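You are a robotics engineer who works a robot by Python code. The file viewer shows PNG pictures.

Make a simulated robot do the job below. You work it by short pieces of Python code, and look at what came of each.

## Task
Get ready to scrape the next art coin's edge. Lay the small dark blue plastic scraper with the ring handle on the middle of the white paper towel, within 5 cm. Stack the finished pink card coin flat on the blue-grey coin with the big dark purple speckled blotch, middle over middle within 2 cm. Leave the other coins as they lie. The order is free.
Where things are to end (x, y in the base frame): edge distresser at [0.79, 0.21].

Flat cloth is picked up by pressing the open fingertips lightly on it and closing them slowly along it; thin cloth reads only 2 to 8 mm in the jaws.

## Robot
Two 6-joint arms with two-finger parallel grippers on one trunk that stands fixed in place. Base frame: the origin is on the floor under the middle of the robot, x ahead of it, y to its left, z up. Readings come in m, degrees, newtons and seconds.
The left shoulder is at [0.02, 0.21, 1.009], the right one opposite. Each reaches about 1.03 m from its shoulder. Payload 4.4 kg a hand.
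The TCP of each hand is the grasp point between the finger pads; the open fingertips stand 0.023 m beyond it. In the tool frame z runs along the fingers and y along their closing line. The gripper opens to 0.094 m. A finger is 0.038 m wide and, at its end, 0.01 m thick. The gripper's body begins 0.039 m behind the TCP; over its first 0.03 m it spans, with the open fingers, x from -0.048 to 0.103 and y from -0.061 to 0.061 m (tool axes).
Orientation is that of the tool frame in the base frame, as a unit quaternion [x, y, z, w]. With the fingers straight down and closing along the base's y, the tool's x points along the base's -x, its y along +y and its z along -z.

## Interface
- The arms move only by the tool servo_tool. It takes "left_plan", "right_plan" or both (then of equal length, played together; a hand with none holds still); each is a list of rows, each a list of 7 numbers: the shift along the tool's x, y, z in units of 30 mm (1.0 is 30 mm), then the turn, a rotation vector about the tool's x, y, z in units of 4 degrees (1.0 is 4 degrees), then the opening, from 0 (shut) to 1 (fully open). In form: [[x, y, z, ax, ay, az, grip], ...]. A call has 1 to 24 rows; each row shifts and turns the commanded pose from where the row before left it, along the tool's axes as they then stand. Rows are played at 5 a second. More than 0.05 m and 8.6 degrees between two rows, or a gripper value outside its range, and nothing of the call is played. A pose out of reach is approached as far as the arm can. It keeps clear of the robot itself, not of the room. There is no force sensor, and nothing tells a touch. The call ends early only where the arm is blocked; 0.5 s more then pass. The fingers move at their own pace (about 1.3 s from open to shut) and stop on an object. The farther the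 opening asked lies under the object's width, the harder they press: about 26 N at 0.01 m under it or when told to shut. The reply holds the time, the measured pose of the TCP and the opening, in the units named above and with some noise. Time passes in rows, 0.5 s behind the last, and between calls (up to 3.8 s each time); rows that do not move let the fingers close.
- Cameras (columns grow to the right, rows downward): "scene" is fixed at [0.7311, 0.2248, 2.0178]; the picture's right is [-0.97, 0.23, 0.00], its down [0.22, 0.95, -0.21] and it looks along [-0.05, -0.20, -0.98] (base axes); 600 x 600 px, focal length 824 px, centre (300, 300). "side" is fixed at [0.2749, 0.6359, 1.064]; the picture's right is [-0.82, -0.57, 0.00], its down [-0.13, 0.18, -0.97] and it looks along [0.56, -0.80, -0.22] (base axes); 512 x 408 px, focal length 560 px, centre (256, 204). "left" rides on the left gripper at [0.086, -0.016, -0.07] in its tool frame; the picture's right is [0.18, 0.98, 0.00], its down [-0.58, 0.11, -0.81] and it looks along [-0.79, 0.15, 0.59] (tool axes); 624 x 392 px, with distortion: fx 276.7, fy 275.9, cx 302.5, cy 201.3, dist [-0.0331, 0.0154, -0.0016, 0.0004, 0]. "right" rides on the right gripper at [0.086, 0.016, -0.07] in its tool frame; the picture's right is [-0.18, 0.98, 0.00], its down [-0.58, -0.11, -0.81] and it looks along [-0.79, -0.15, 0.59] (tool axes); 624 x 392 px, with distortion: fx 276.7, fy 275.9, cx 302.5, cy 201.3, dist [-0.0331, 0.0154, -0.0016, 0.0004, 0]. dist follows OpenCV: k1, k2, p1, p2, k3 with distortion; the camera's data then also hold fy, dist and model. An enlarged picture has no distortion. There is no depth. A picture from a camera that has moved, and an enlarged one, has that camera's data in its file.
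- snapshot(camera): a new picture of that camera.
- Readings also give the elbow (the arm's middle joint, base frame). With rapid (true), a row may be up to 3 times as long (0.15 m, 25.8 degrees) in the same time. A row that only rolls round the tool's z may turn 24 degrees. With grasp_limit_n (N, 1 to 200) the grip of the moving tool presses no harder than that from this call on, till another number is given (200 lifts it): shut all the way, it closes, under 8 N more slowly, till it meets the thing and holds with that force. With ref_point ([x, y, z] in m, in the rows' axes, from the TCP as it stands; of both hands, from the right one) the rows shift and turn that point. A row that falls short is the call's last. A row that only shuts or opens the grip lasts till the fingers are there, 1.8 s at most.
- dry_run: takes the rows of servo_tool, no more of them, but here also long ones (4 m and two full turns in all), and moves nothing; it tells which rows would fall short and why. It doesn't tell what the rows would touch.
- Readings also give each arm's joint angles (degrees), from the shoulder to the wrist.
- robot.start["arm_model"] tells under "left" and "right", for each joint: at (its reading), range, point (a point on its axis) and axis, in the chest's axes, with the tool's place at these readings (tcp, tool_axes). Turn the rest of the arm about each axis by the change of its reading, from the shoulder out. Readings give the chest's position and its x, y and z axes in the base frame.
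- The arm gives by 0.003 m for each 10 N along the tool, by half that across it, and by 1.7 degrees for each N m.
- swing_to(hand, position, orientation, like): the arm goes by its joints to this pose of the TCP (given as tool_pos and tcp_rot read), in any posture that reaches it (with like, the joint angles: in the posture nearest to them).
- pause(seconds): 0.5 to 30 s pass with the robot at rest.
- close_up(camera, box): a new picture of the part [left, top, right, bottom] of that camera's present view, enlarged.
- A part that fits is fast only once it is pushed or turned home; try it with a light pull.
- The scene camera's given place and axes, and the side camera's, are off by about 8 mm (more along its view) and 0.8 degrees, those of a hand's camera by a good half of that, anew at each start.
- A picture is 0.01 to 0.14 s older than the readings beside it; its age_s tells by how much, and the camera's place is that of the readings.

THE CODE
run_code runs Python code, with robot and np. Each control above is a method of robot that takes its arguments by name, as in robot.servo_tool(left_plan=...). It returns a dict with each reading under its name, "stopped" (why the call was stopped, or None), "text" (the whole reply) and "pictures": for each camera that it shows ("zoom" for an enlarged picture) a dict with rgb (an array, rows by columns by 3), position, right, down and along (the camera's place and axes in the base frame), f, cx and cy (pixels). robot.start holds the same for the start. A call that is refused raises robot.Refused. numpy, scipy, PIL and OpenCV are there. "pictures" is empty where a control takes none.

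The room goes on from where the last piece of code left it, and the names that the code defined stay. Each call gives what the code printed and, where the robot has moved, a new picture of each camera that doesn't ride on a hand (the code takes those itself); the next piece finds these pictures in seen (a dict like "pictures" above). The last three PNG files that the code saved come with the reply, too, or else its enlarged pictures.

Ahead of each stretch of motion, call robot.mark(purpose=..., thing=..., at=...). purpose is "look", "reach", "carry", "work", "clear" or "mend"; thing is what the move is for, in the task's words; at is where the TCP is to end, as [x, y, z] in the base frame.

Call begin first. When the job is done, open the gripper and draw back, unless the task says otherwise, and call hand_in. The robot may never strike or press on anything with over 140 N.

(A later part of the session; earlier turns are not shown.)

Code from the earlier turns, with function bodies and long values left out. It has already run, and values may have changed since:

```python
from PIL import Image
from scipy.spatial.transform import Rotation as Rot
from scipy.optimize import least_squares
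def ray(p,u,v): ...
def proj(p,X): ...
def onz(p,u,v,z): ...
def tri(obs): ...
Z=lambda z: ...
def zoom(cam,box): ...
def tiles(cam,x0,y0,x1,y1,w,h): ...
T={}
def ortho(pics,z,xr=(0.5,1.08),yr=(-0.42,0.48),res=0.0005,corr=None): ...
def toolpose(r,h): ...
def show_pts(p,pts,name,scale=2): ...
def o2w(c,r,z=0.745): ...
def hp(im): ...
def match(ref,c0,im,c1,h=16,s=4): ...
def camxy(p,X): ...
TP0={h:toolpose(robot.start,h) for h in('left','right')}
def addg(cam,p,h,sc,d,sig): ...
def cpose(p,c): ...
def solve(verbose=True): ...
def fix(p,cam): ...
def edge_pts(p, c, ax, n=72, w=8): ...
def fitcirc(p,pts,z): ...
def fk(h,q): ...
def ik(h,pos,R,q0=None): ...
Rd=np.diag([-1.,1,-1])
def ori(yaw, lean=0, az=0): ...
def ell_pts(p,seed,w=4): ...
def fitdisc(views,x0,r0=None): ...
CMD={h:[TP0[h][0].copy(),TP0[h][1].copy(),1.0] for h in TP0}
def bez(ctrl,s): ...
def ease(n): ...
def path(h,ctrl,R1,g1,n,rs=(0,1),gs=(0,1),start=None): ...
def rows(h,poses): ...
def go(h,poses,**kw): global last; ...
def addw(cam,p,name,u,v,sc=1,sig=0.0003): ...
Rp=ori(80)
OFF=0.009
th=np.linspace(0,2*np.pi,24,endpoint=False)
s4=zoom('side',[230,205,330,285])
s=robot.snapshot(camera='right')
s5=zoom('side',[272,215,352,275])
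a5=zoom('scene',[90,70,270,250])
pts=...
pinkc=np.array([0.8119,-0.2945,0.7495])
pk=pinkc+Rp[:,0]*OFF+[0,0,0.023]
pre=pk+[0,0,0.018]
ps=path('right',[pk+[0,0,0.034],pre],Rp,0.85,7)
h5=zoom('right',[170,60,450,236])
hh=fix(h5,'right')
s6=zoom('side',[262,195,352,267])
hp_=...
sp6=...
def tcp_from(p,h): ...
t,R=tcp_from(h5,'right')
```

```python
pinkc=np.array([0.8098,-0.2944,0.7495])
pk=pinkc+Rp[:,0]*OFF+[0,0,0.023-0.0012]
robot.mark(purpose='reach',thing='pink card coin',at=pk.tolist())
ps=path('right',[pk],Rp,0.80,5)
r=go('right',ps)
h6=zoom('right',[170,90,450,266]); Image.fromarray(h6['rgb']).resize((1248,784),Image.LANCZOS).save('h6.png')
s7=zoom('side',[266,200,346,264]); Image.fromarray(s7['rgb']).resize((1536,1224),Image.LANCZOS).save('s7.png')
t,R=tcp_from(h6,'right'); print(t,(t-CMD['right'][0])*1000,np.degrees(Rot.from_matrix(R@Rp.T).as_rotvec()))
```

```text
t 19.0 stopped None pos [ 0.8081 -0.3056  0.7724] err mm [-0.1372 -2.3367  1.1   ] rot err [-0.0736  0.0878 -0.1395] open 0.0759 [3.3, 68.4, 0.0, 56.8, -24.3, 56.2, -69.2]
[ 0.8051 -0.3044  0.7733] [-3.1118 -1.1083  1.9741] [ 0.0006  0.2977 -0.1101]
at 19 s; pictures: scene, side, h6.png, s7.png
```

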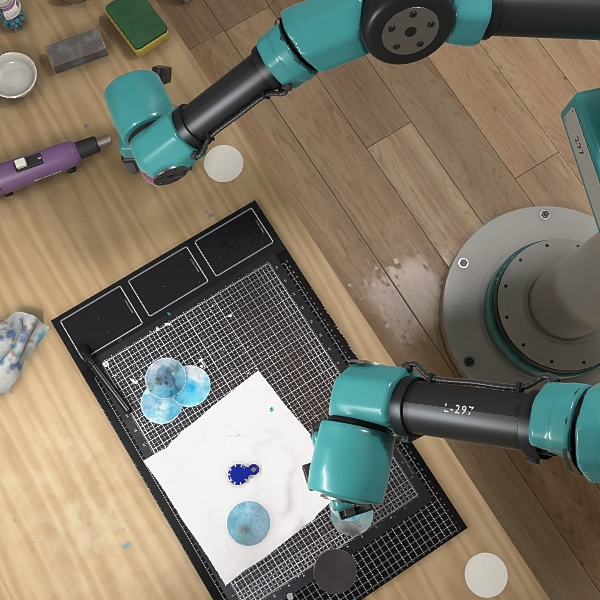

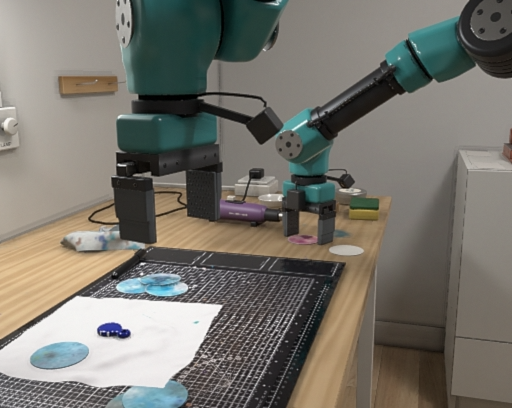

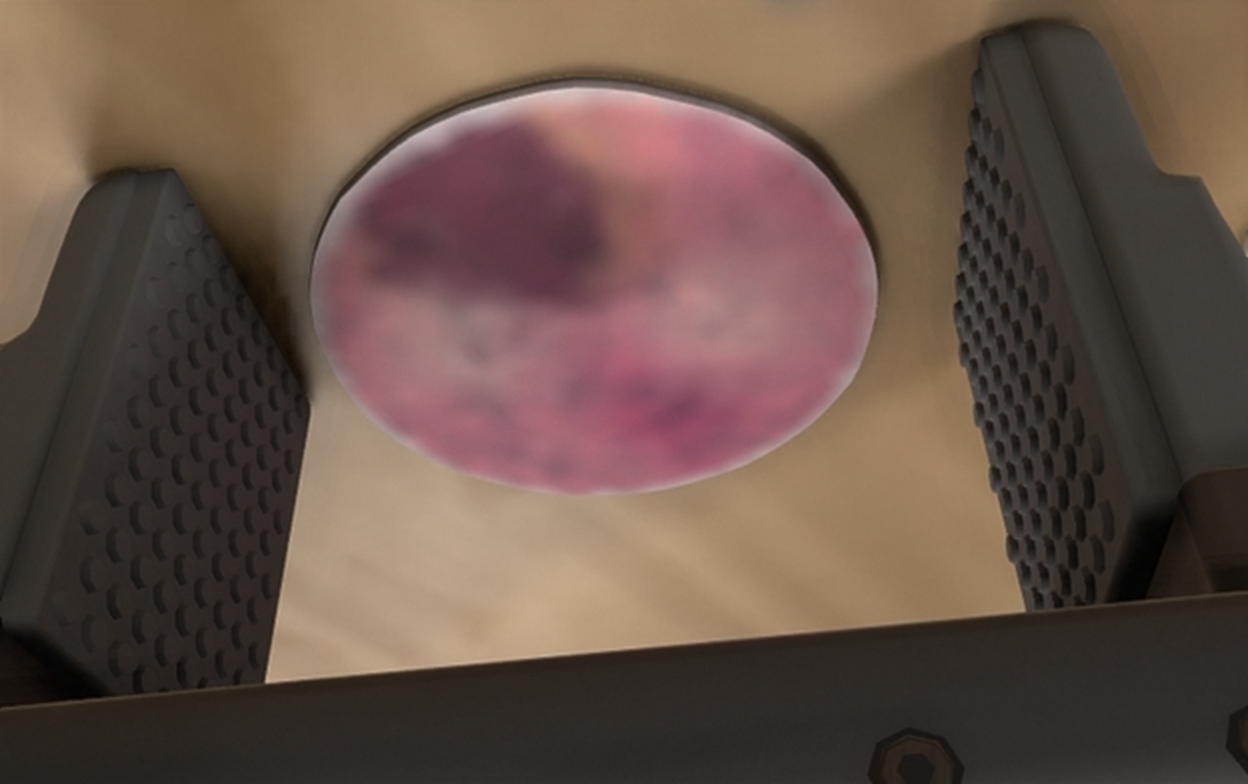

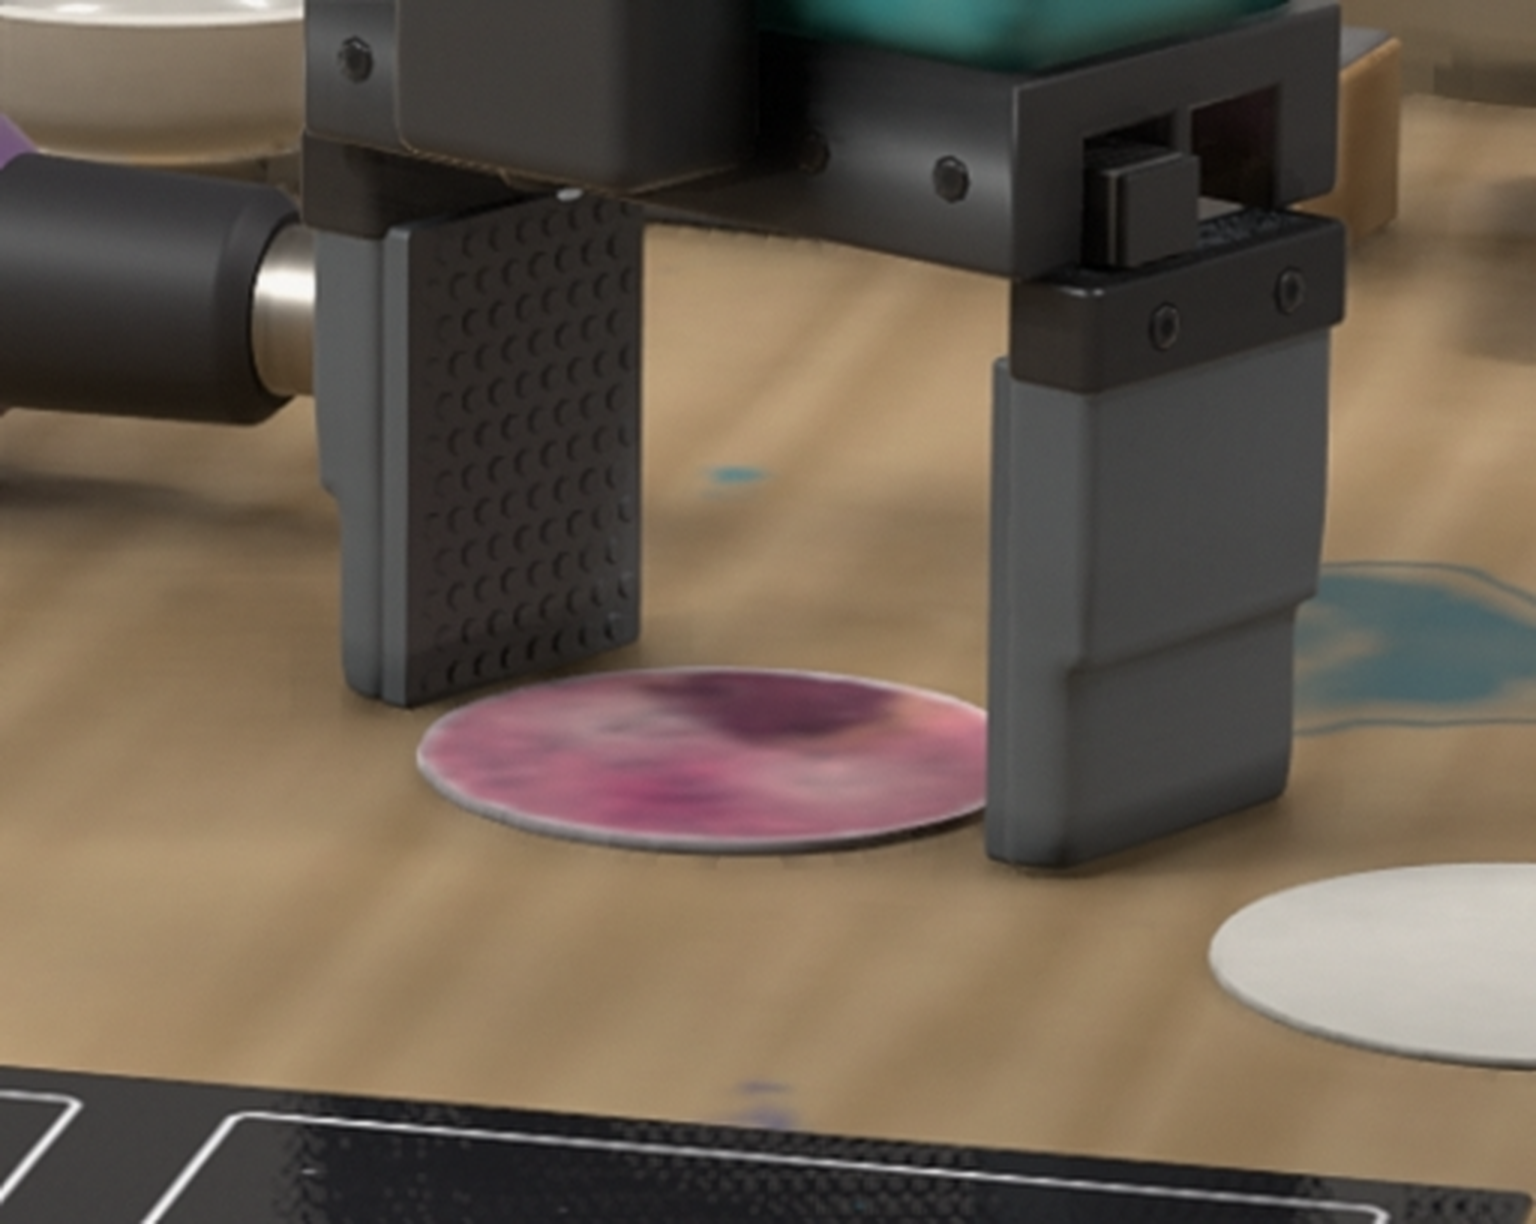

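```python
def in_tool(p,h):
    t,R=tcp_from(p,h); q=fix(p,h); F=Rd@R.T  # tool frame flipped to z-up, x flipped
    q.update(position=F@(q['position']-t),right=F@q['right'],down=F@q['down'],along=F@q['along']); return q
sx=624/1248; 
pts=np.array([(313,285),(322,235),(345,190),(390,150),(450,114),(520,93),(585,86),(660,95),(730,116),(790,150),(840,195),(870,245),(877,295),(868,345),(848,385),(790,437),(730,469),(660,488),(590,495),(520,488),(450,465),(385,427),(335,365)],float)
H_,W_=h6['rgb'].shape[:2]; pts=(pts+.5)*[W_/1248,H_/784]-.5
q=in_tool(h6,'right')
for z in(-0.024,-0.023,-0.022,-0.021,-0.020): print(z,fitcirc(q,pts,z))
print([Z(robot.close_up(camera='right',box=[170,90,450,266]))['position'] for i in range(3)])
```

```text
-0.024 [ 0.0128 -0.0022  0.0324]
-0.023 [ 0.0117 -0.002   0.032 ]
-0.022 [ 0.0107 -0.0018  0.0317]
-0.021 [ 0.0097 -0.0017  0.0314]
-0.02 [ 0.0087 -0.0015  0.031 ]
[array([ 0.7749, -0.388 ,  0.8452]), array([ 0.7749, -0.388 ,  0.8452]), array([ 0.7749, -0.388 ,  0.8452])]
at 19 s; pictures: 113_zoom.png, 114_zoom.png, 115_zoom.png
```

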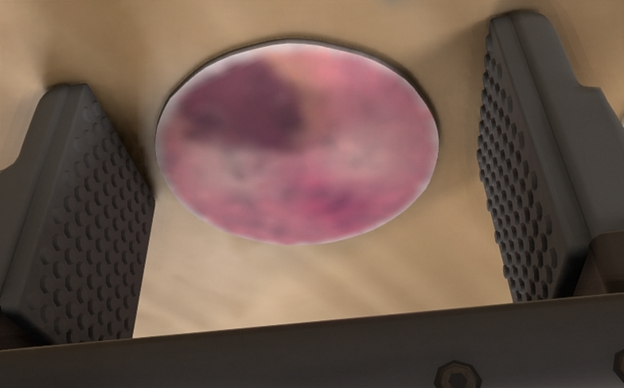

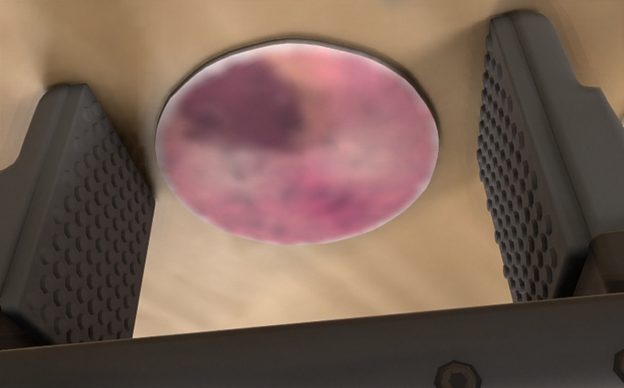

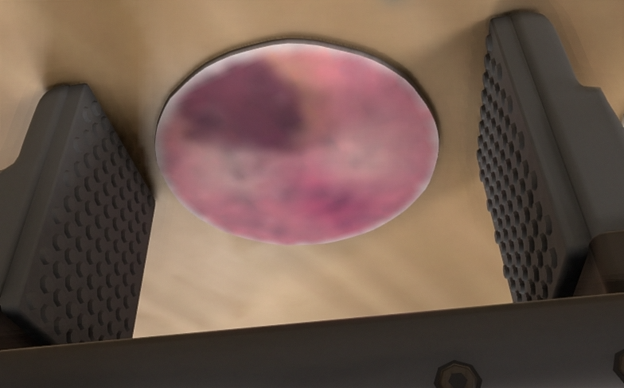

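```python
robot.mark(purpose='reach',thing='pink card coin',at=pk.tolist())
r=go('right',[[pk,Rp,0.0]],grasp_limit_n=10)
h7=zoom('right',[170,90,450,266]); Image.fromarray(h7['rgb']).resize((1248,784),Image.LANCZOS).save('h7.png')
s8=zoom('side',[266,200,346,264]); Image.fromarray(s8['rgb']).resize((1024,816),Image.LANCZOS).save('s8.png')
z1b=zoom('scene',[130,340,230,440]); p=fix(z1b,'scene'); print('target',fitcirc(p,edge_pts(p,(214,230),(124,124),w=5),0.7605)); Image.fromarray(z1b['rgb']).save('z1b.png')
```

```text
t 20.2 stopped None pos [ 0.8079 -0.3052  0.7723] err mm [-0.3372 -1.9367  1.    ] rot err [0.     0.     0.0219] open 0.0624 [3.3, 68.3, 0.0, 57.1, -24.4, 55.9, -69.1]
target [0.873  0.0429 0.0313]
at 20 s; pictures: scene, side, h7.png, s8.png, z1b.png
```

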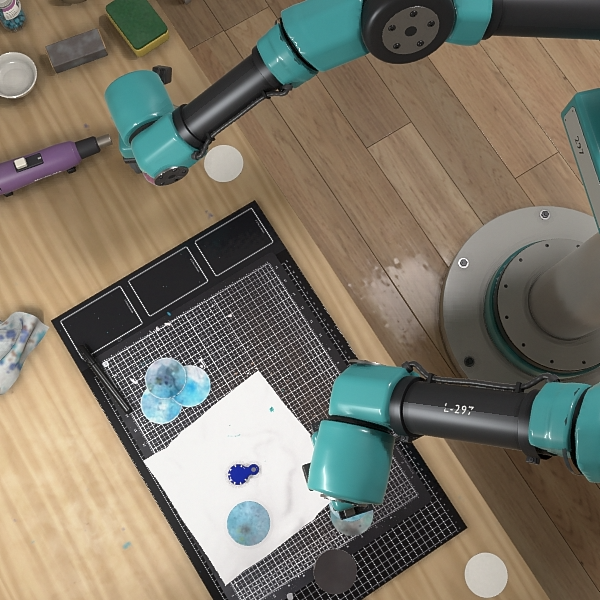

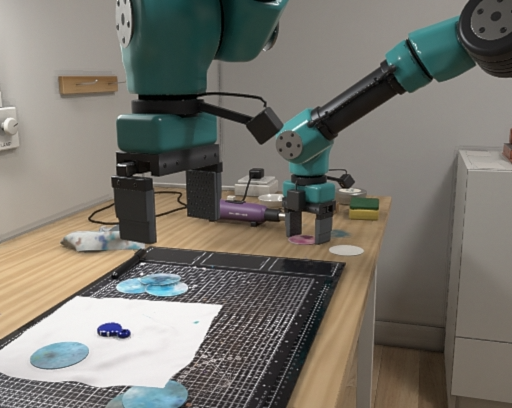

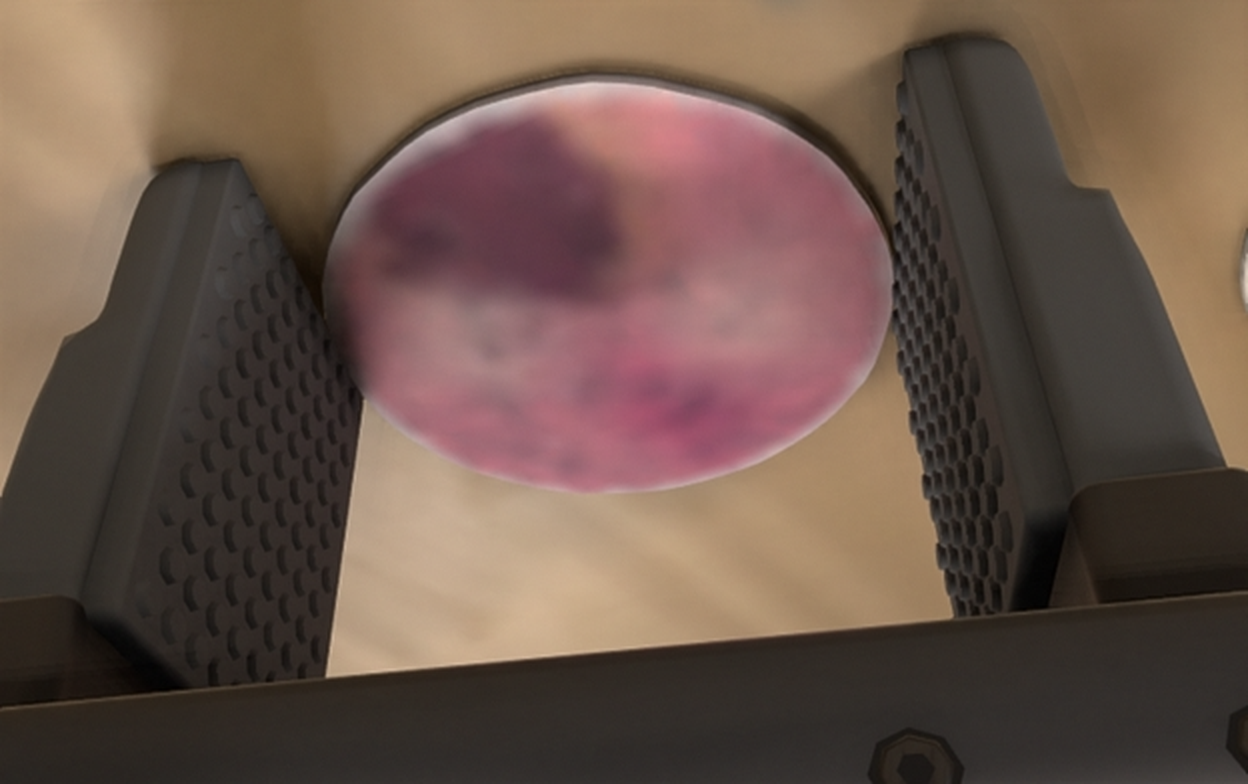

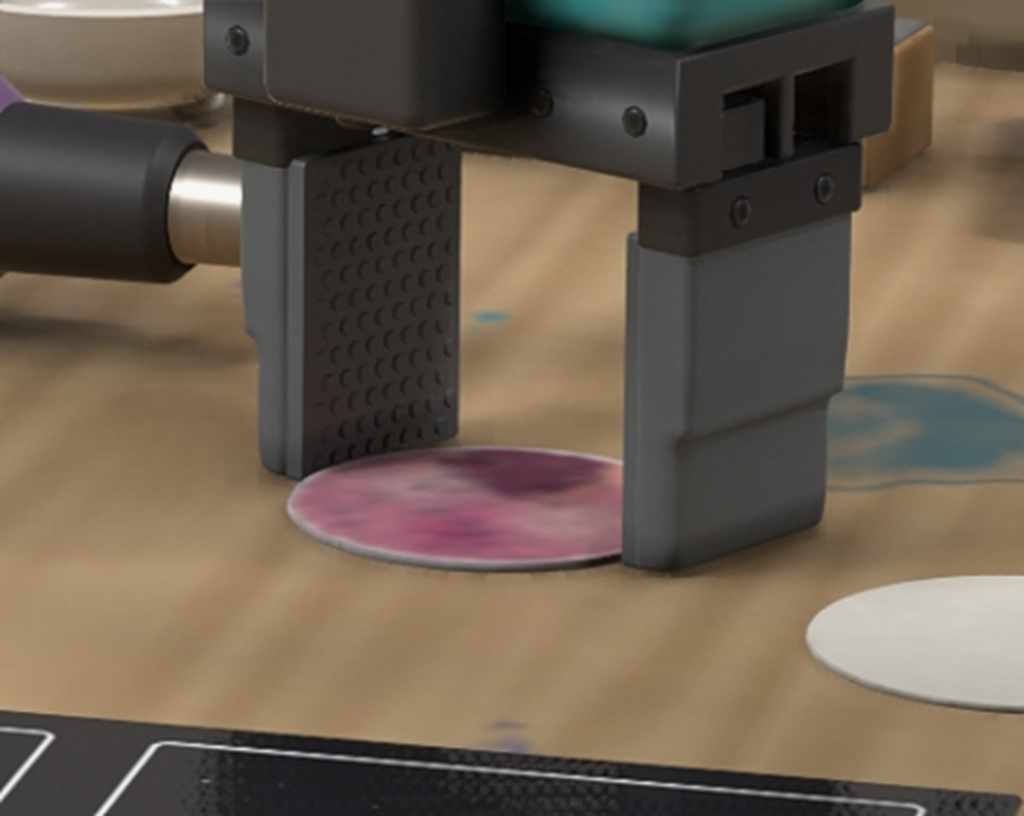

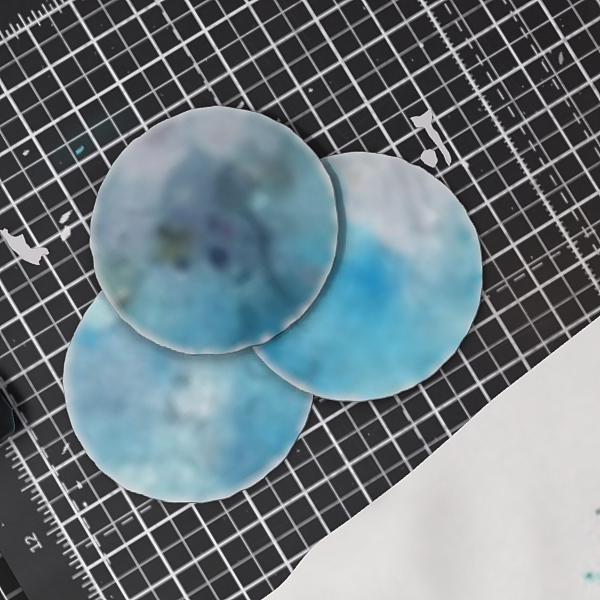

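```python
rad=np.array([np.cos(np.radians(16.5)),np.sin(np.radians(16.5)),0]); tan=np.array([-rad[1],rad[0],0])
Rt=Rot.from_rotvec(rad*np.radians(4.5)).as_matrix()@ori(16.5,11,16.5)
nT=np.array([0.0407,-0.0696,1]); nT/=np.linalg.norm(nT); cT=np.array([0.873,0.0429,0.7605])
print('y axis vs target normal',Rt[:,1]@nT,'rel tilt',np.degrees(np.arccos(-Rt[:,2]@nT)))
cin=np.array([-0.0105,0,0.0232])   # coin's underside centre in the tool frame
tilt=np.arccos(-Rt[:,2]@nT)
put=cT+nT*(0.0317*np.sin(tilt)+0.0005)+rad*0.001-Rt@cin
print(put,ik('right',put,Rt))
robot.mark(purpose='carry',thing='pink card coin',at=put.tolist())
ps=path('right',[pk+[0,0.002,0.025]],Rp,0.0,4)
r=go('right',ps)
h8=zoom('right',[170,90,450,266]); Image.fromarray(h8['rgb']).resize((1248,784),Image.LANCZOS).save('h8.png')
s9=zoom('side',[266,200,346,264]); Image.fromarray(s9['rgb']).resize((1024,816),Image.LANCZOS).save('s9.png')
```

```text
y axis vs target normal 0.0004058526825952741 rel tilt 12.099836799858844
[0.8606 0.0369 0.7883] (array([-18.1,  88.7,   0. ,  24.7, -16.7,  62.5,   7.6]), 0.0)
t 21.3 stopped None pos [ 0.8067 -0.3007  0.7974] err mm [-1.5372  0.5633  1.1   ] rot err [0.     0.     0.0219] open 0.0624 [2.4, 66.3, 0.0, 58.0, -24.1, 57.2, -68.8]
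at 21 s; pictures: scene, side, h8.png, s9.png
```

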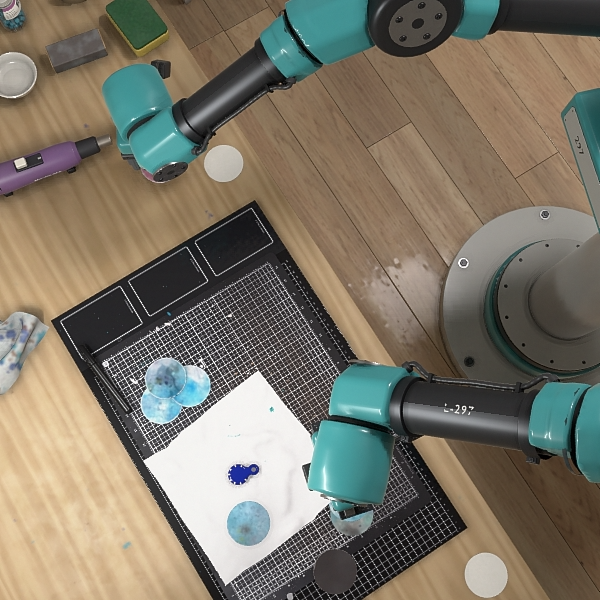

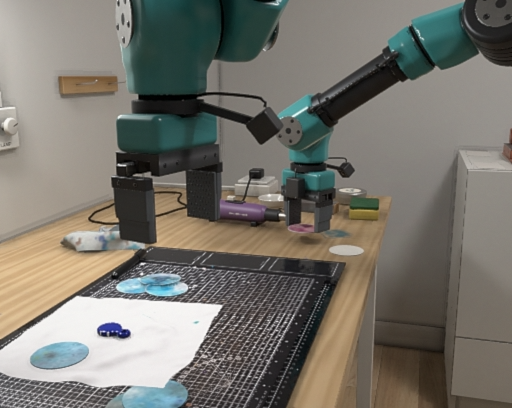

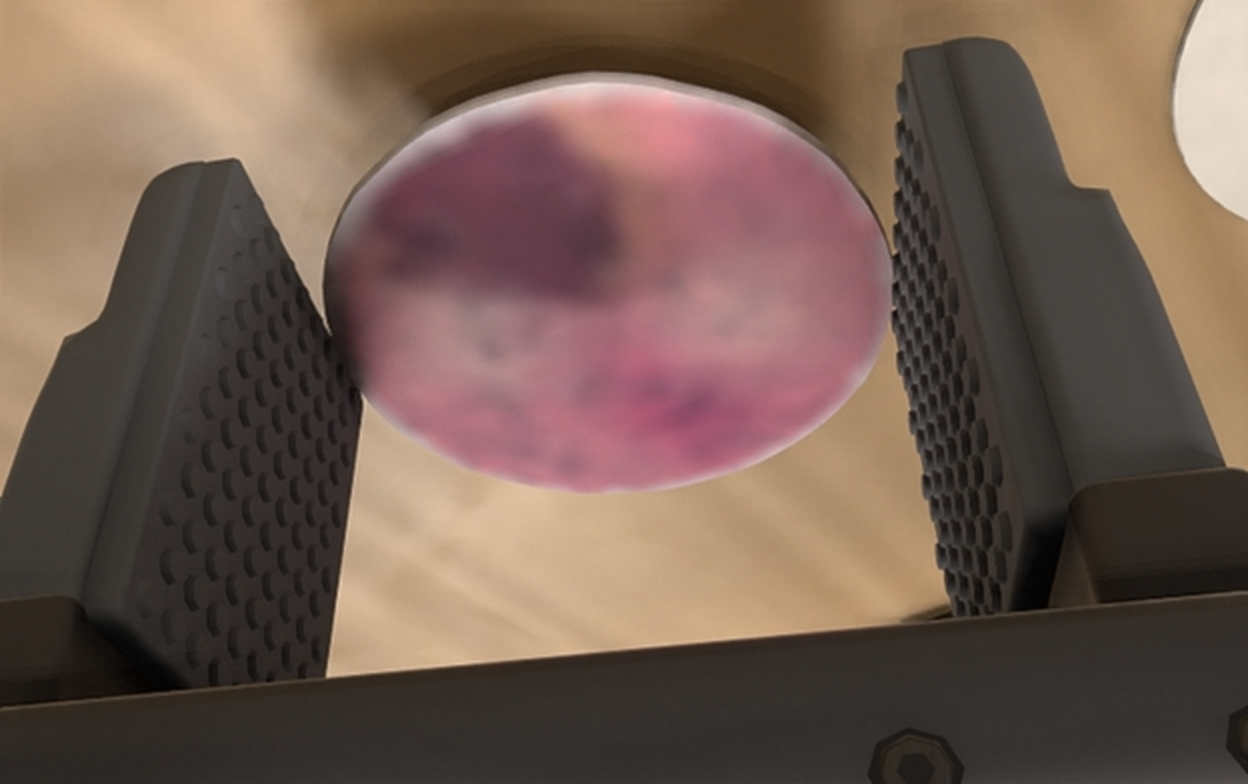

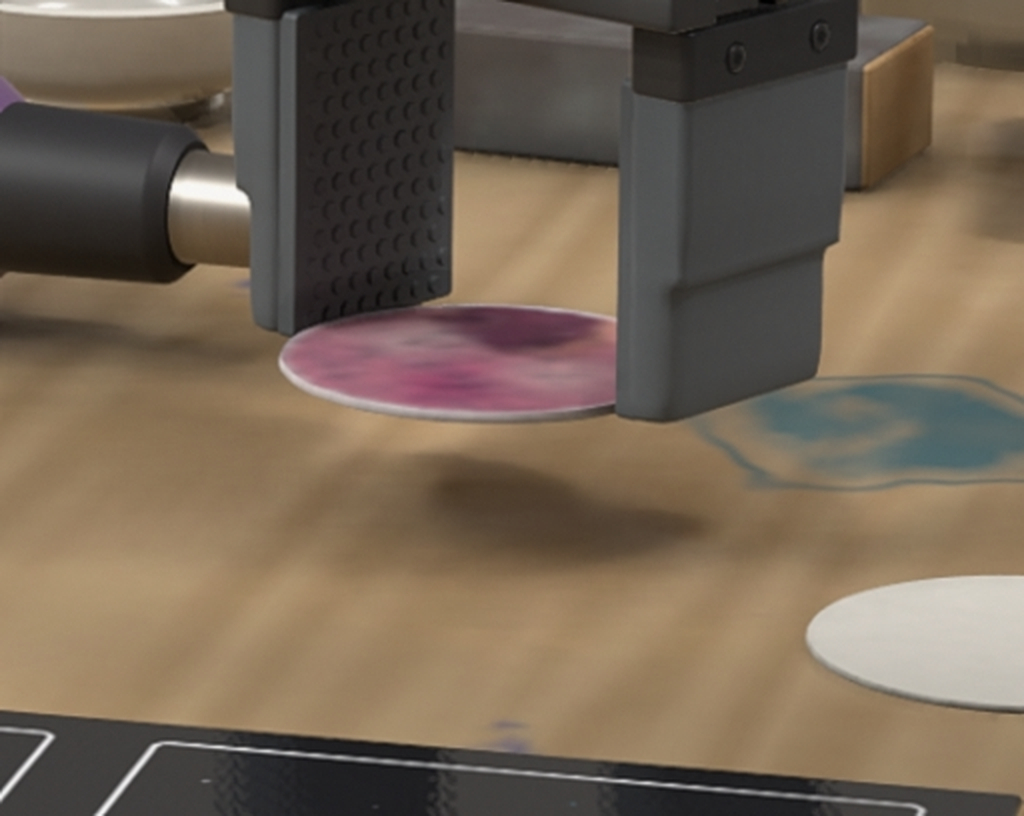

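```python
above=put+[0,0,0.014]
ps=path('right',[[0.812,-0.26,0.835],[0.845,0.0,0.85],above],Rt,0.0,18,rs=(0,0.97))
q=None
for p_,R_,g_ in ps[2::3]:
    q,e=ik('right',p_,R_,q); print(p_,q,e)
d=robot.dry_run(right_plan=rows('right',ps))['text']; print(d)
assert 'every row' in d
robot.mark(purpose='carry',thing='pink card coin',at=put.tolist())
r=go('right',ps)
h9=zoom('right',[150,40,470,241]); Image.fromarray(h9['rgb']).resize((1248,784),Image.LANCZOS).save('h9.png')
s10=zoom('side',[112,235,202,307]); Image.fromarray(s10['rgb']).resize((1536,1224),Image.LANCZOS).save('s10.png')
```

```text
[ 0.8104 -0.2809  0.8079] [  0.9  66.3   0.   57.3 -22.9  57.9 -64. ] 0.0
[ 0.8181 -0.2185  0.8234] [ -3.4  66.8   0.   56.6 -20.5  57.8 -49.3] 0.0
[ 0.8299 -0.1312  0.8317] [ -9.   69.6   0.   53.2 -18.3  57.1 -28.8] 0.0
[ 0.8433 -0.0438  0.8293] [-14.3  75.    0.   45.9 -17.3  57.2  -8.4] 0.0
[0.8551 0.0182 0.8154] [-17.6  82.1   0.   34.9 -17.1  59.4   5.8] 0.0
[0.8606 0.0369 0.8023] [-18.4  87.4   0.   25.7 -16.7  62.9   7.8] 0.0
every row is in reach
t 25.2 stopped None pos [0.8586 0.0382 0.8026] err mm [-1.9844  1.2588  0.2721] rot err [-0.2807 -0.1425  0.1942] open 0.0624 [-18.5, 85.9, 0.0, 29.1, -17.4, 61.0, 8.5]
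at 25 s; pictures: scene, side, h9.png, s10.png
```

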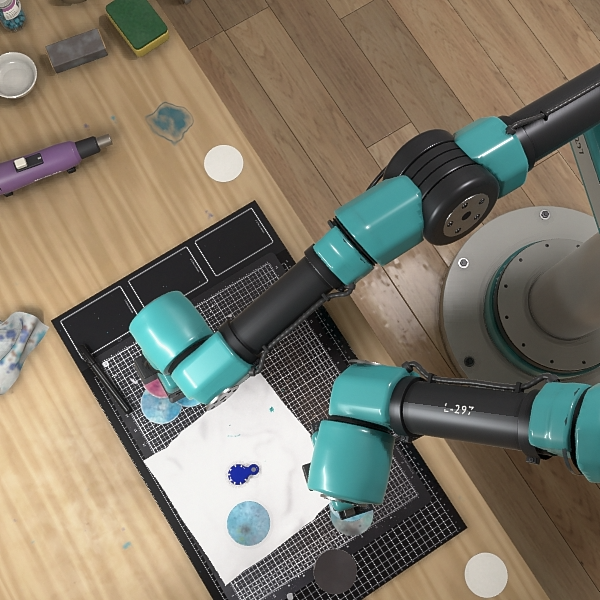

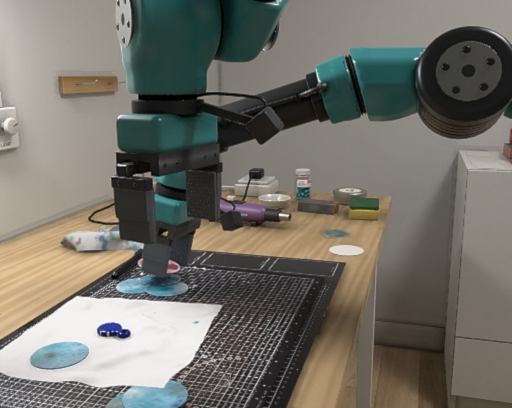

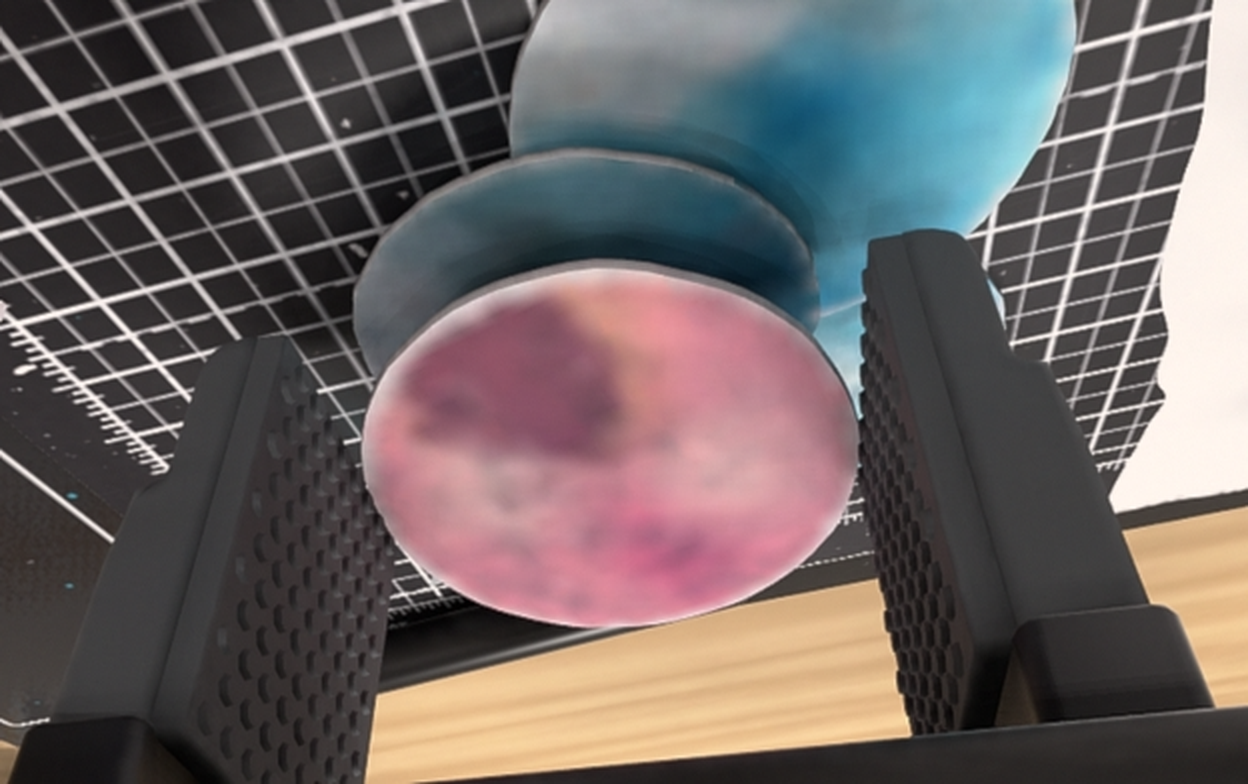

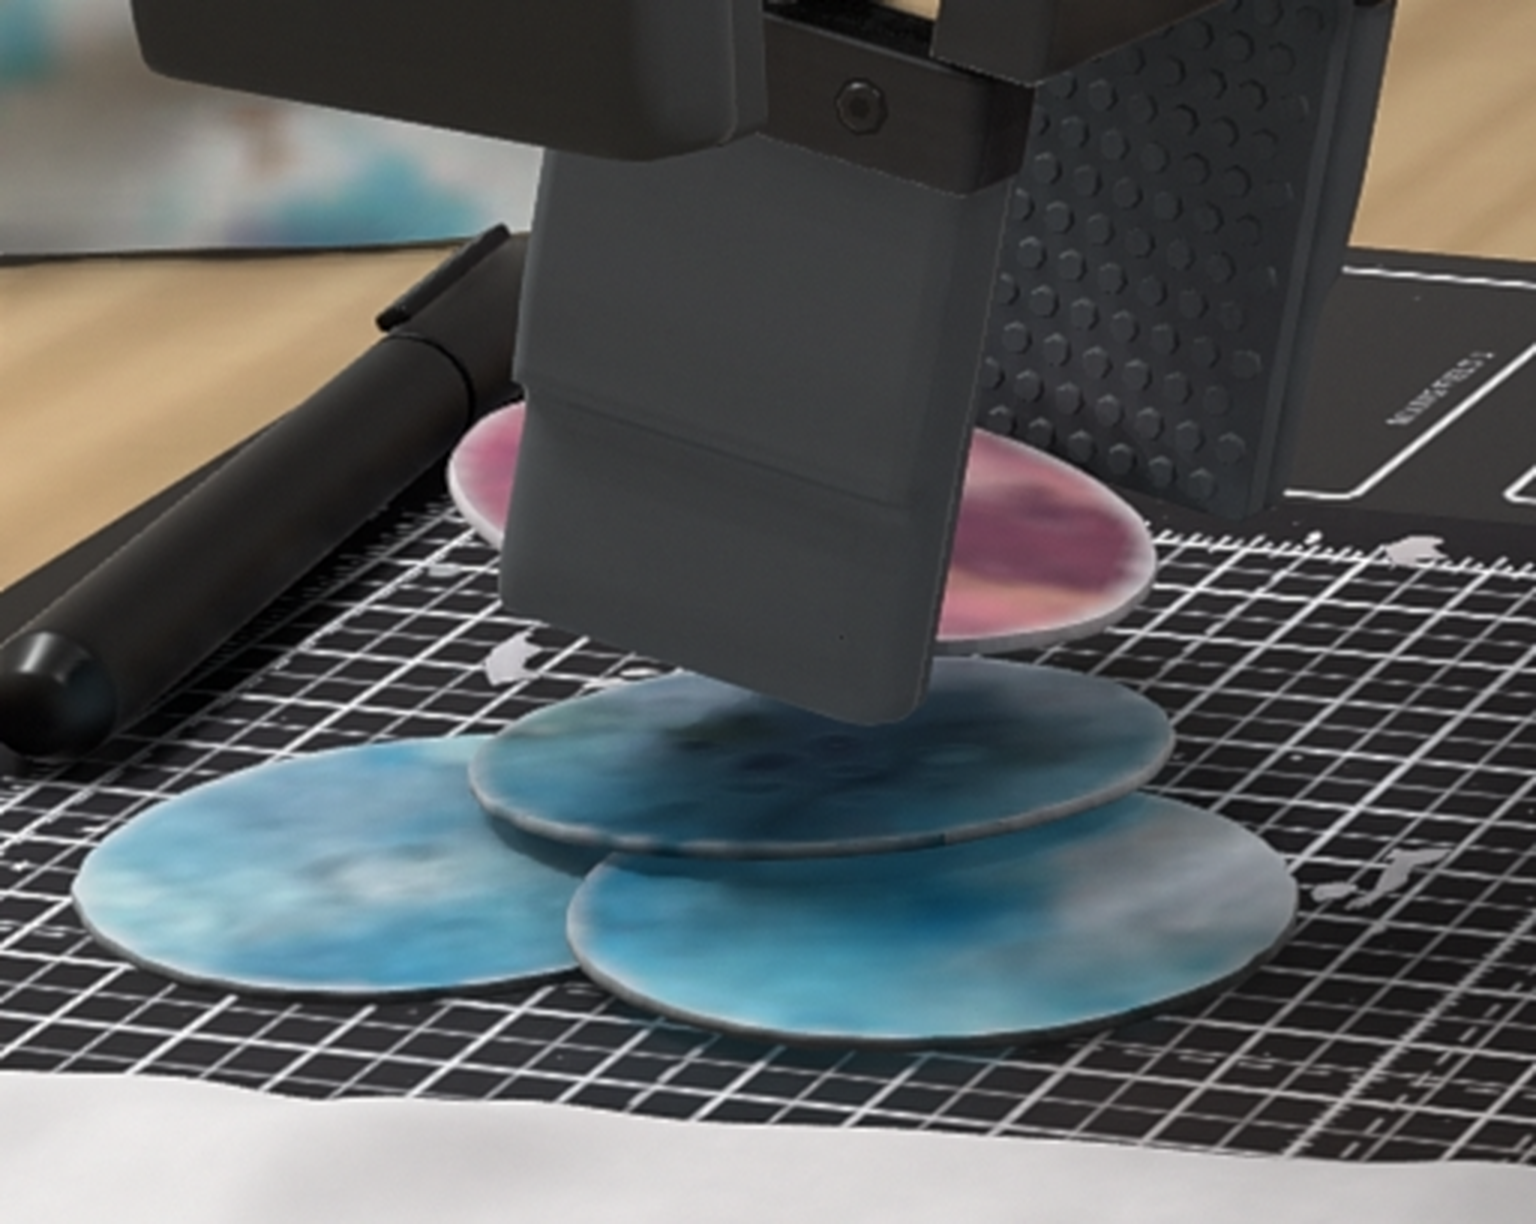

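```python
def fitc(p,pts,n,x0,r=0.0317):
    def f(x):
        o=[]
        for u,v in pts:
            a,d=ray(p,u,v); X=a+d*((x-a)@n)/(d@n); o.append((np.linalg.norm(X-x)-r)/0.0003)
        return np.array(o)
    return least_squares(f,x0,x_scale=0.001,loss='soft_l1').x
H_,W_=h9['rgb'].shape[:2]; cv=lambda a:(np.array(a,float)+.5)*[W_/1248,H_/784]-.5
tp=cv([(372,372),(357,330),(357,290),(372,253),(400,220),(450,186),(510,162),(580,152),(650,158),(720,178),(770,208),(803,250),(817,300),(815,325)])
pp=cv([(364,450),(374,395),(410,345),(460,306),(530,277),(600,267),(670,275),(740,297),(800,337),(843,390),(858,450),(843,515),(790,573),(720,610),(610,628),(520,615),(440,577),(385,520)])
hh=fix(h9,'right'); t,R=tcp_from(h9,'right')
ct=fitc(hh,tp,nT,cT); cp=fitc(hh,pp,-R[:,2],t+R@cin)
print('tcp',t,'target',ct,'pink top',cp,'in tool',R.T@(cp-t)); d=cp-ct; print('offset rad,tan,z',d@rad,d@tan,d[2])
H_,W_=s10['rgb'].shape[:2]; cs_=lambda a:(np.array(a,float)+.5)*[W_/1536,H_/1224]-.5
sp=cs_([(449,462),(470,425),(520,402),(475,505),(980,428),(1060,460),(1120,502),(1155,560),(1130,598),(1060,626),(950,640)])
a10=zoom('scene',[115,335,215,435]); Image.fromarray(a10['rgb']).save('a10.png')
for z in (0.781,0.782,0.783,0.784):
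    n=-R[:,2]; p=fix(s10,'side')
    def f(x):
        c=np.r_[x,z]; return [ (np.linalg.norm(ray(p,u,v)[0]+ray(p,u,v)[1]*((c-p['position'])@n)/(ray(p,u,v)[1]@n)-c)-0.0317)/.0003 for u,v in sp]
    print(z,least_squares(f,cp[:2],x_scale=.001).x)
```

```text
tcp [0.859  0.0378 0.8042] target [0.8727 0.0428 0.761 ] pink top [0.8725 0.0433 0.785 ] in tool [-0.0105 -0.0001  0.0217]
offset rad,tan,z -0.00010100535712539951 0.0005557426034537798 0.023952995733758087
0.781 [0.8789 0.0375]
0.782 [0.8769 0.0396]
0.783 [0.8748 0.0417]
0.784 [0.8727 0.0438]
at 25 s; pictures: a10.png
```

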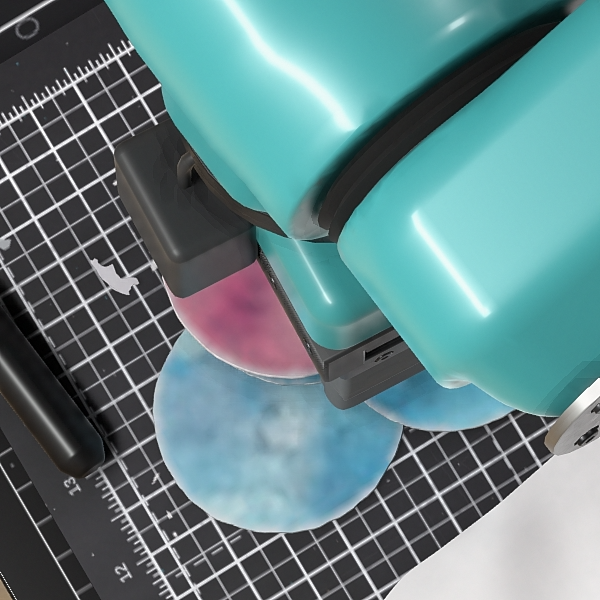

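```python
put=above+rad*0.0015+[0,0,-0.0152]
robot.mark(purpose='carry',thing='pink card coin',at=put.tolist())
ps=path('right',[put],Rt,0.0,5)
r=go('right',ps)
h10=zoom('right',[150,40,470,241]); Image.fromarray(h10['rgb']).resize((1248,784),Image.LANCZOS).save('h10.png')
s11=zoom('side',[112,235,202,307]); Image.fromarray(s11['rgb']).resize((1536,1224),Image.LANCZOS).save('s11.png')
```

```text
t 26.5 stopped None pos [0.8616 0.0391 0.7878] err mm [-0.4226  1.7328  0.6721] rot err [-0.2648 -0.2553  0.1882] open 0.0624 [-18.2, 89.4, 0.0, 23.4, -17.0, 63.0, 7.5]
at 27 s; pictures: scene, side, h10.png, s11.png
```

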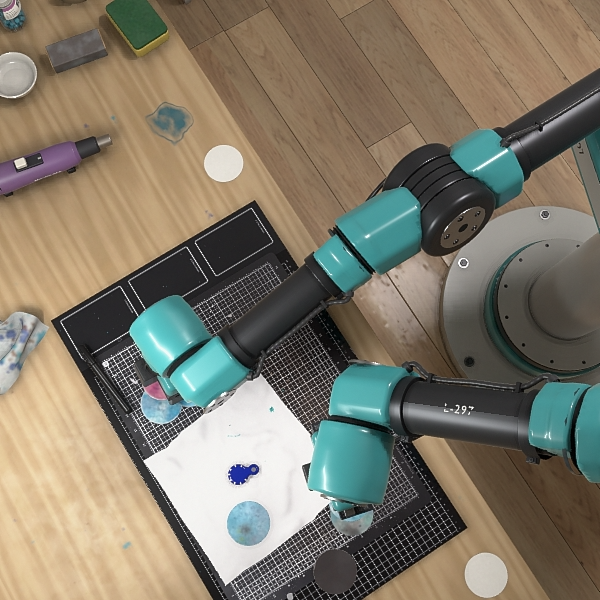

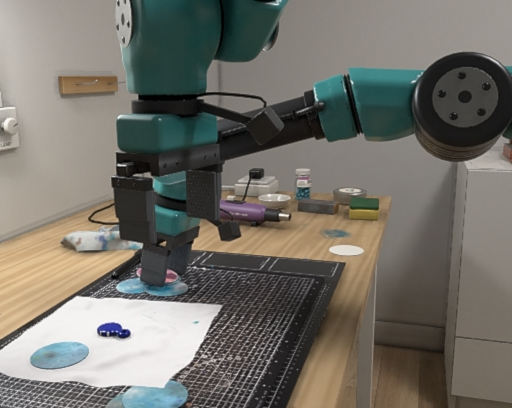

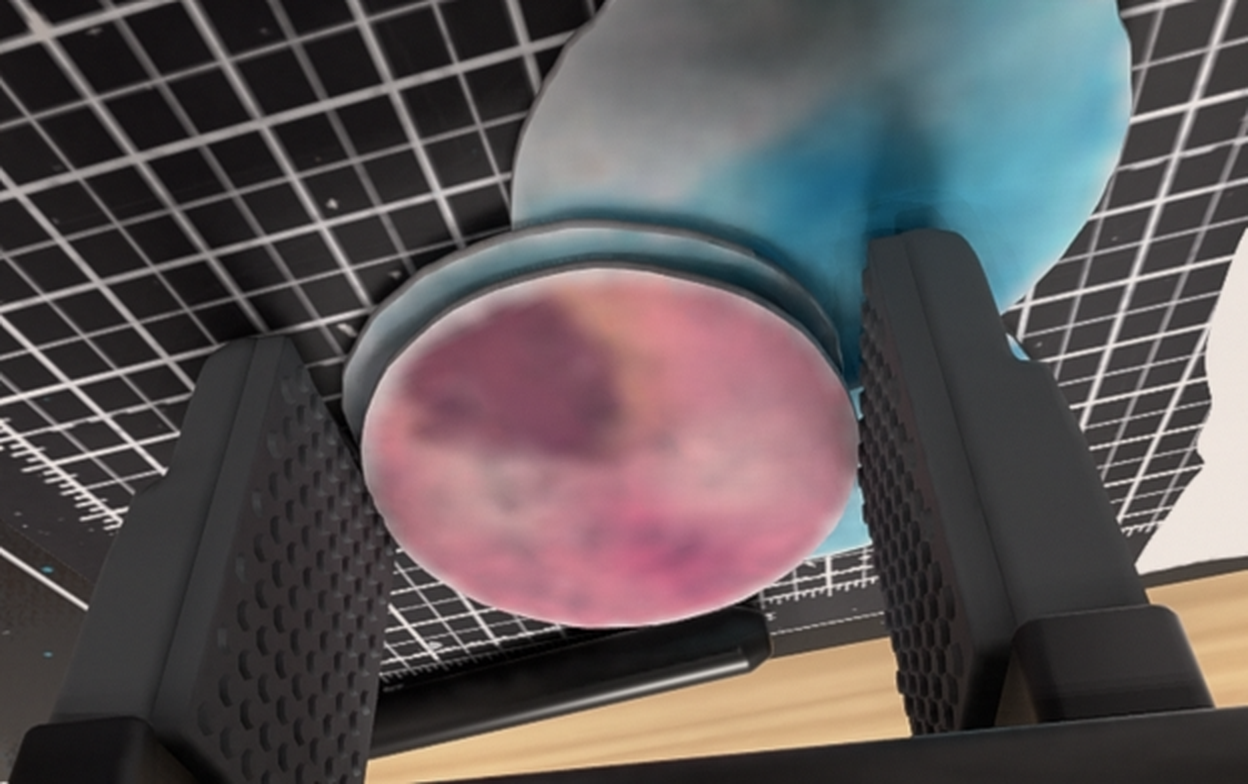

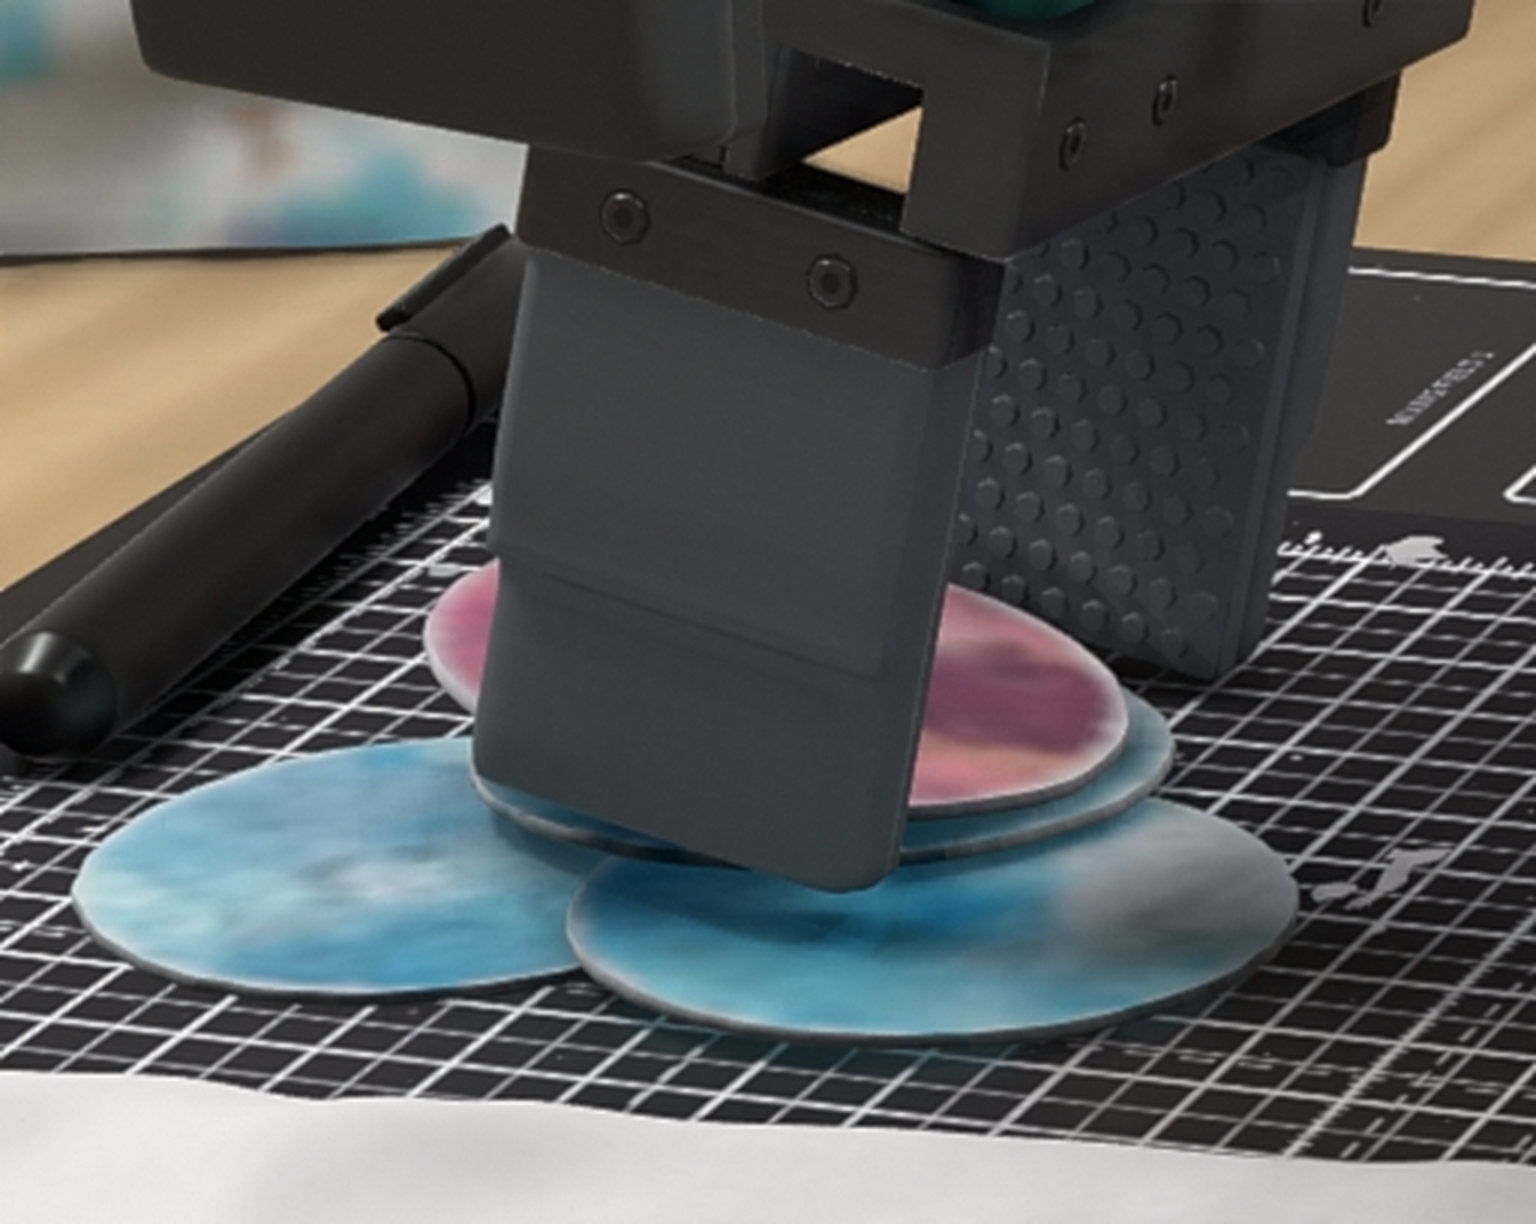

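```python
robot.mark(purpose='clear',thing='pink card coin',at=put.tolist())
r=go('right',[[put,Rt,0.82]])
h11=zoom('right',[150,40,470,241]); Image.fromarray(h11['rgb']).resize((1248,784),Image.LANCZOS).save('h11.png')
s12=zoom('side',[112,235,202,307]); Image.fromarray(s12['rgb']).resize((1024,816),Image.LANCZOS).save('s12.png')
```

```text
t 27.2 stopped None pos [0.8618 0.0388 0.7882] err mm [-0.2226  1.4328  1.0721] rot err [-0.3184  0.202   0.0995] open 0.0775 [-18.2, 90.8, 0.0, 20.0, -16.4, 65.3, 6.7]
at 27 s; pictures: scene, side, h11.png, s12.png
```

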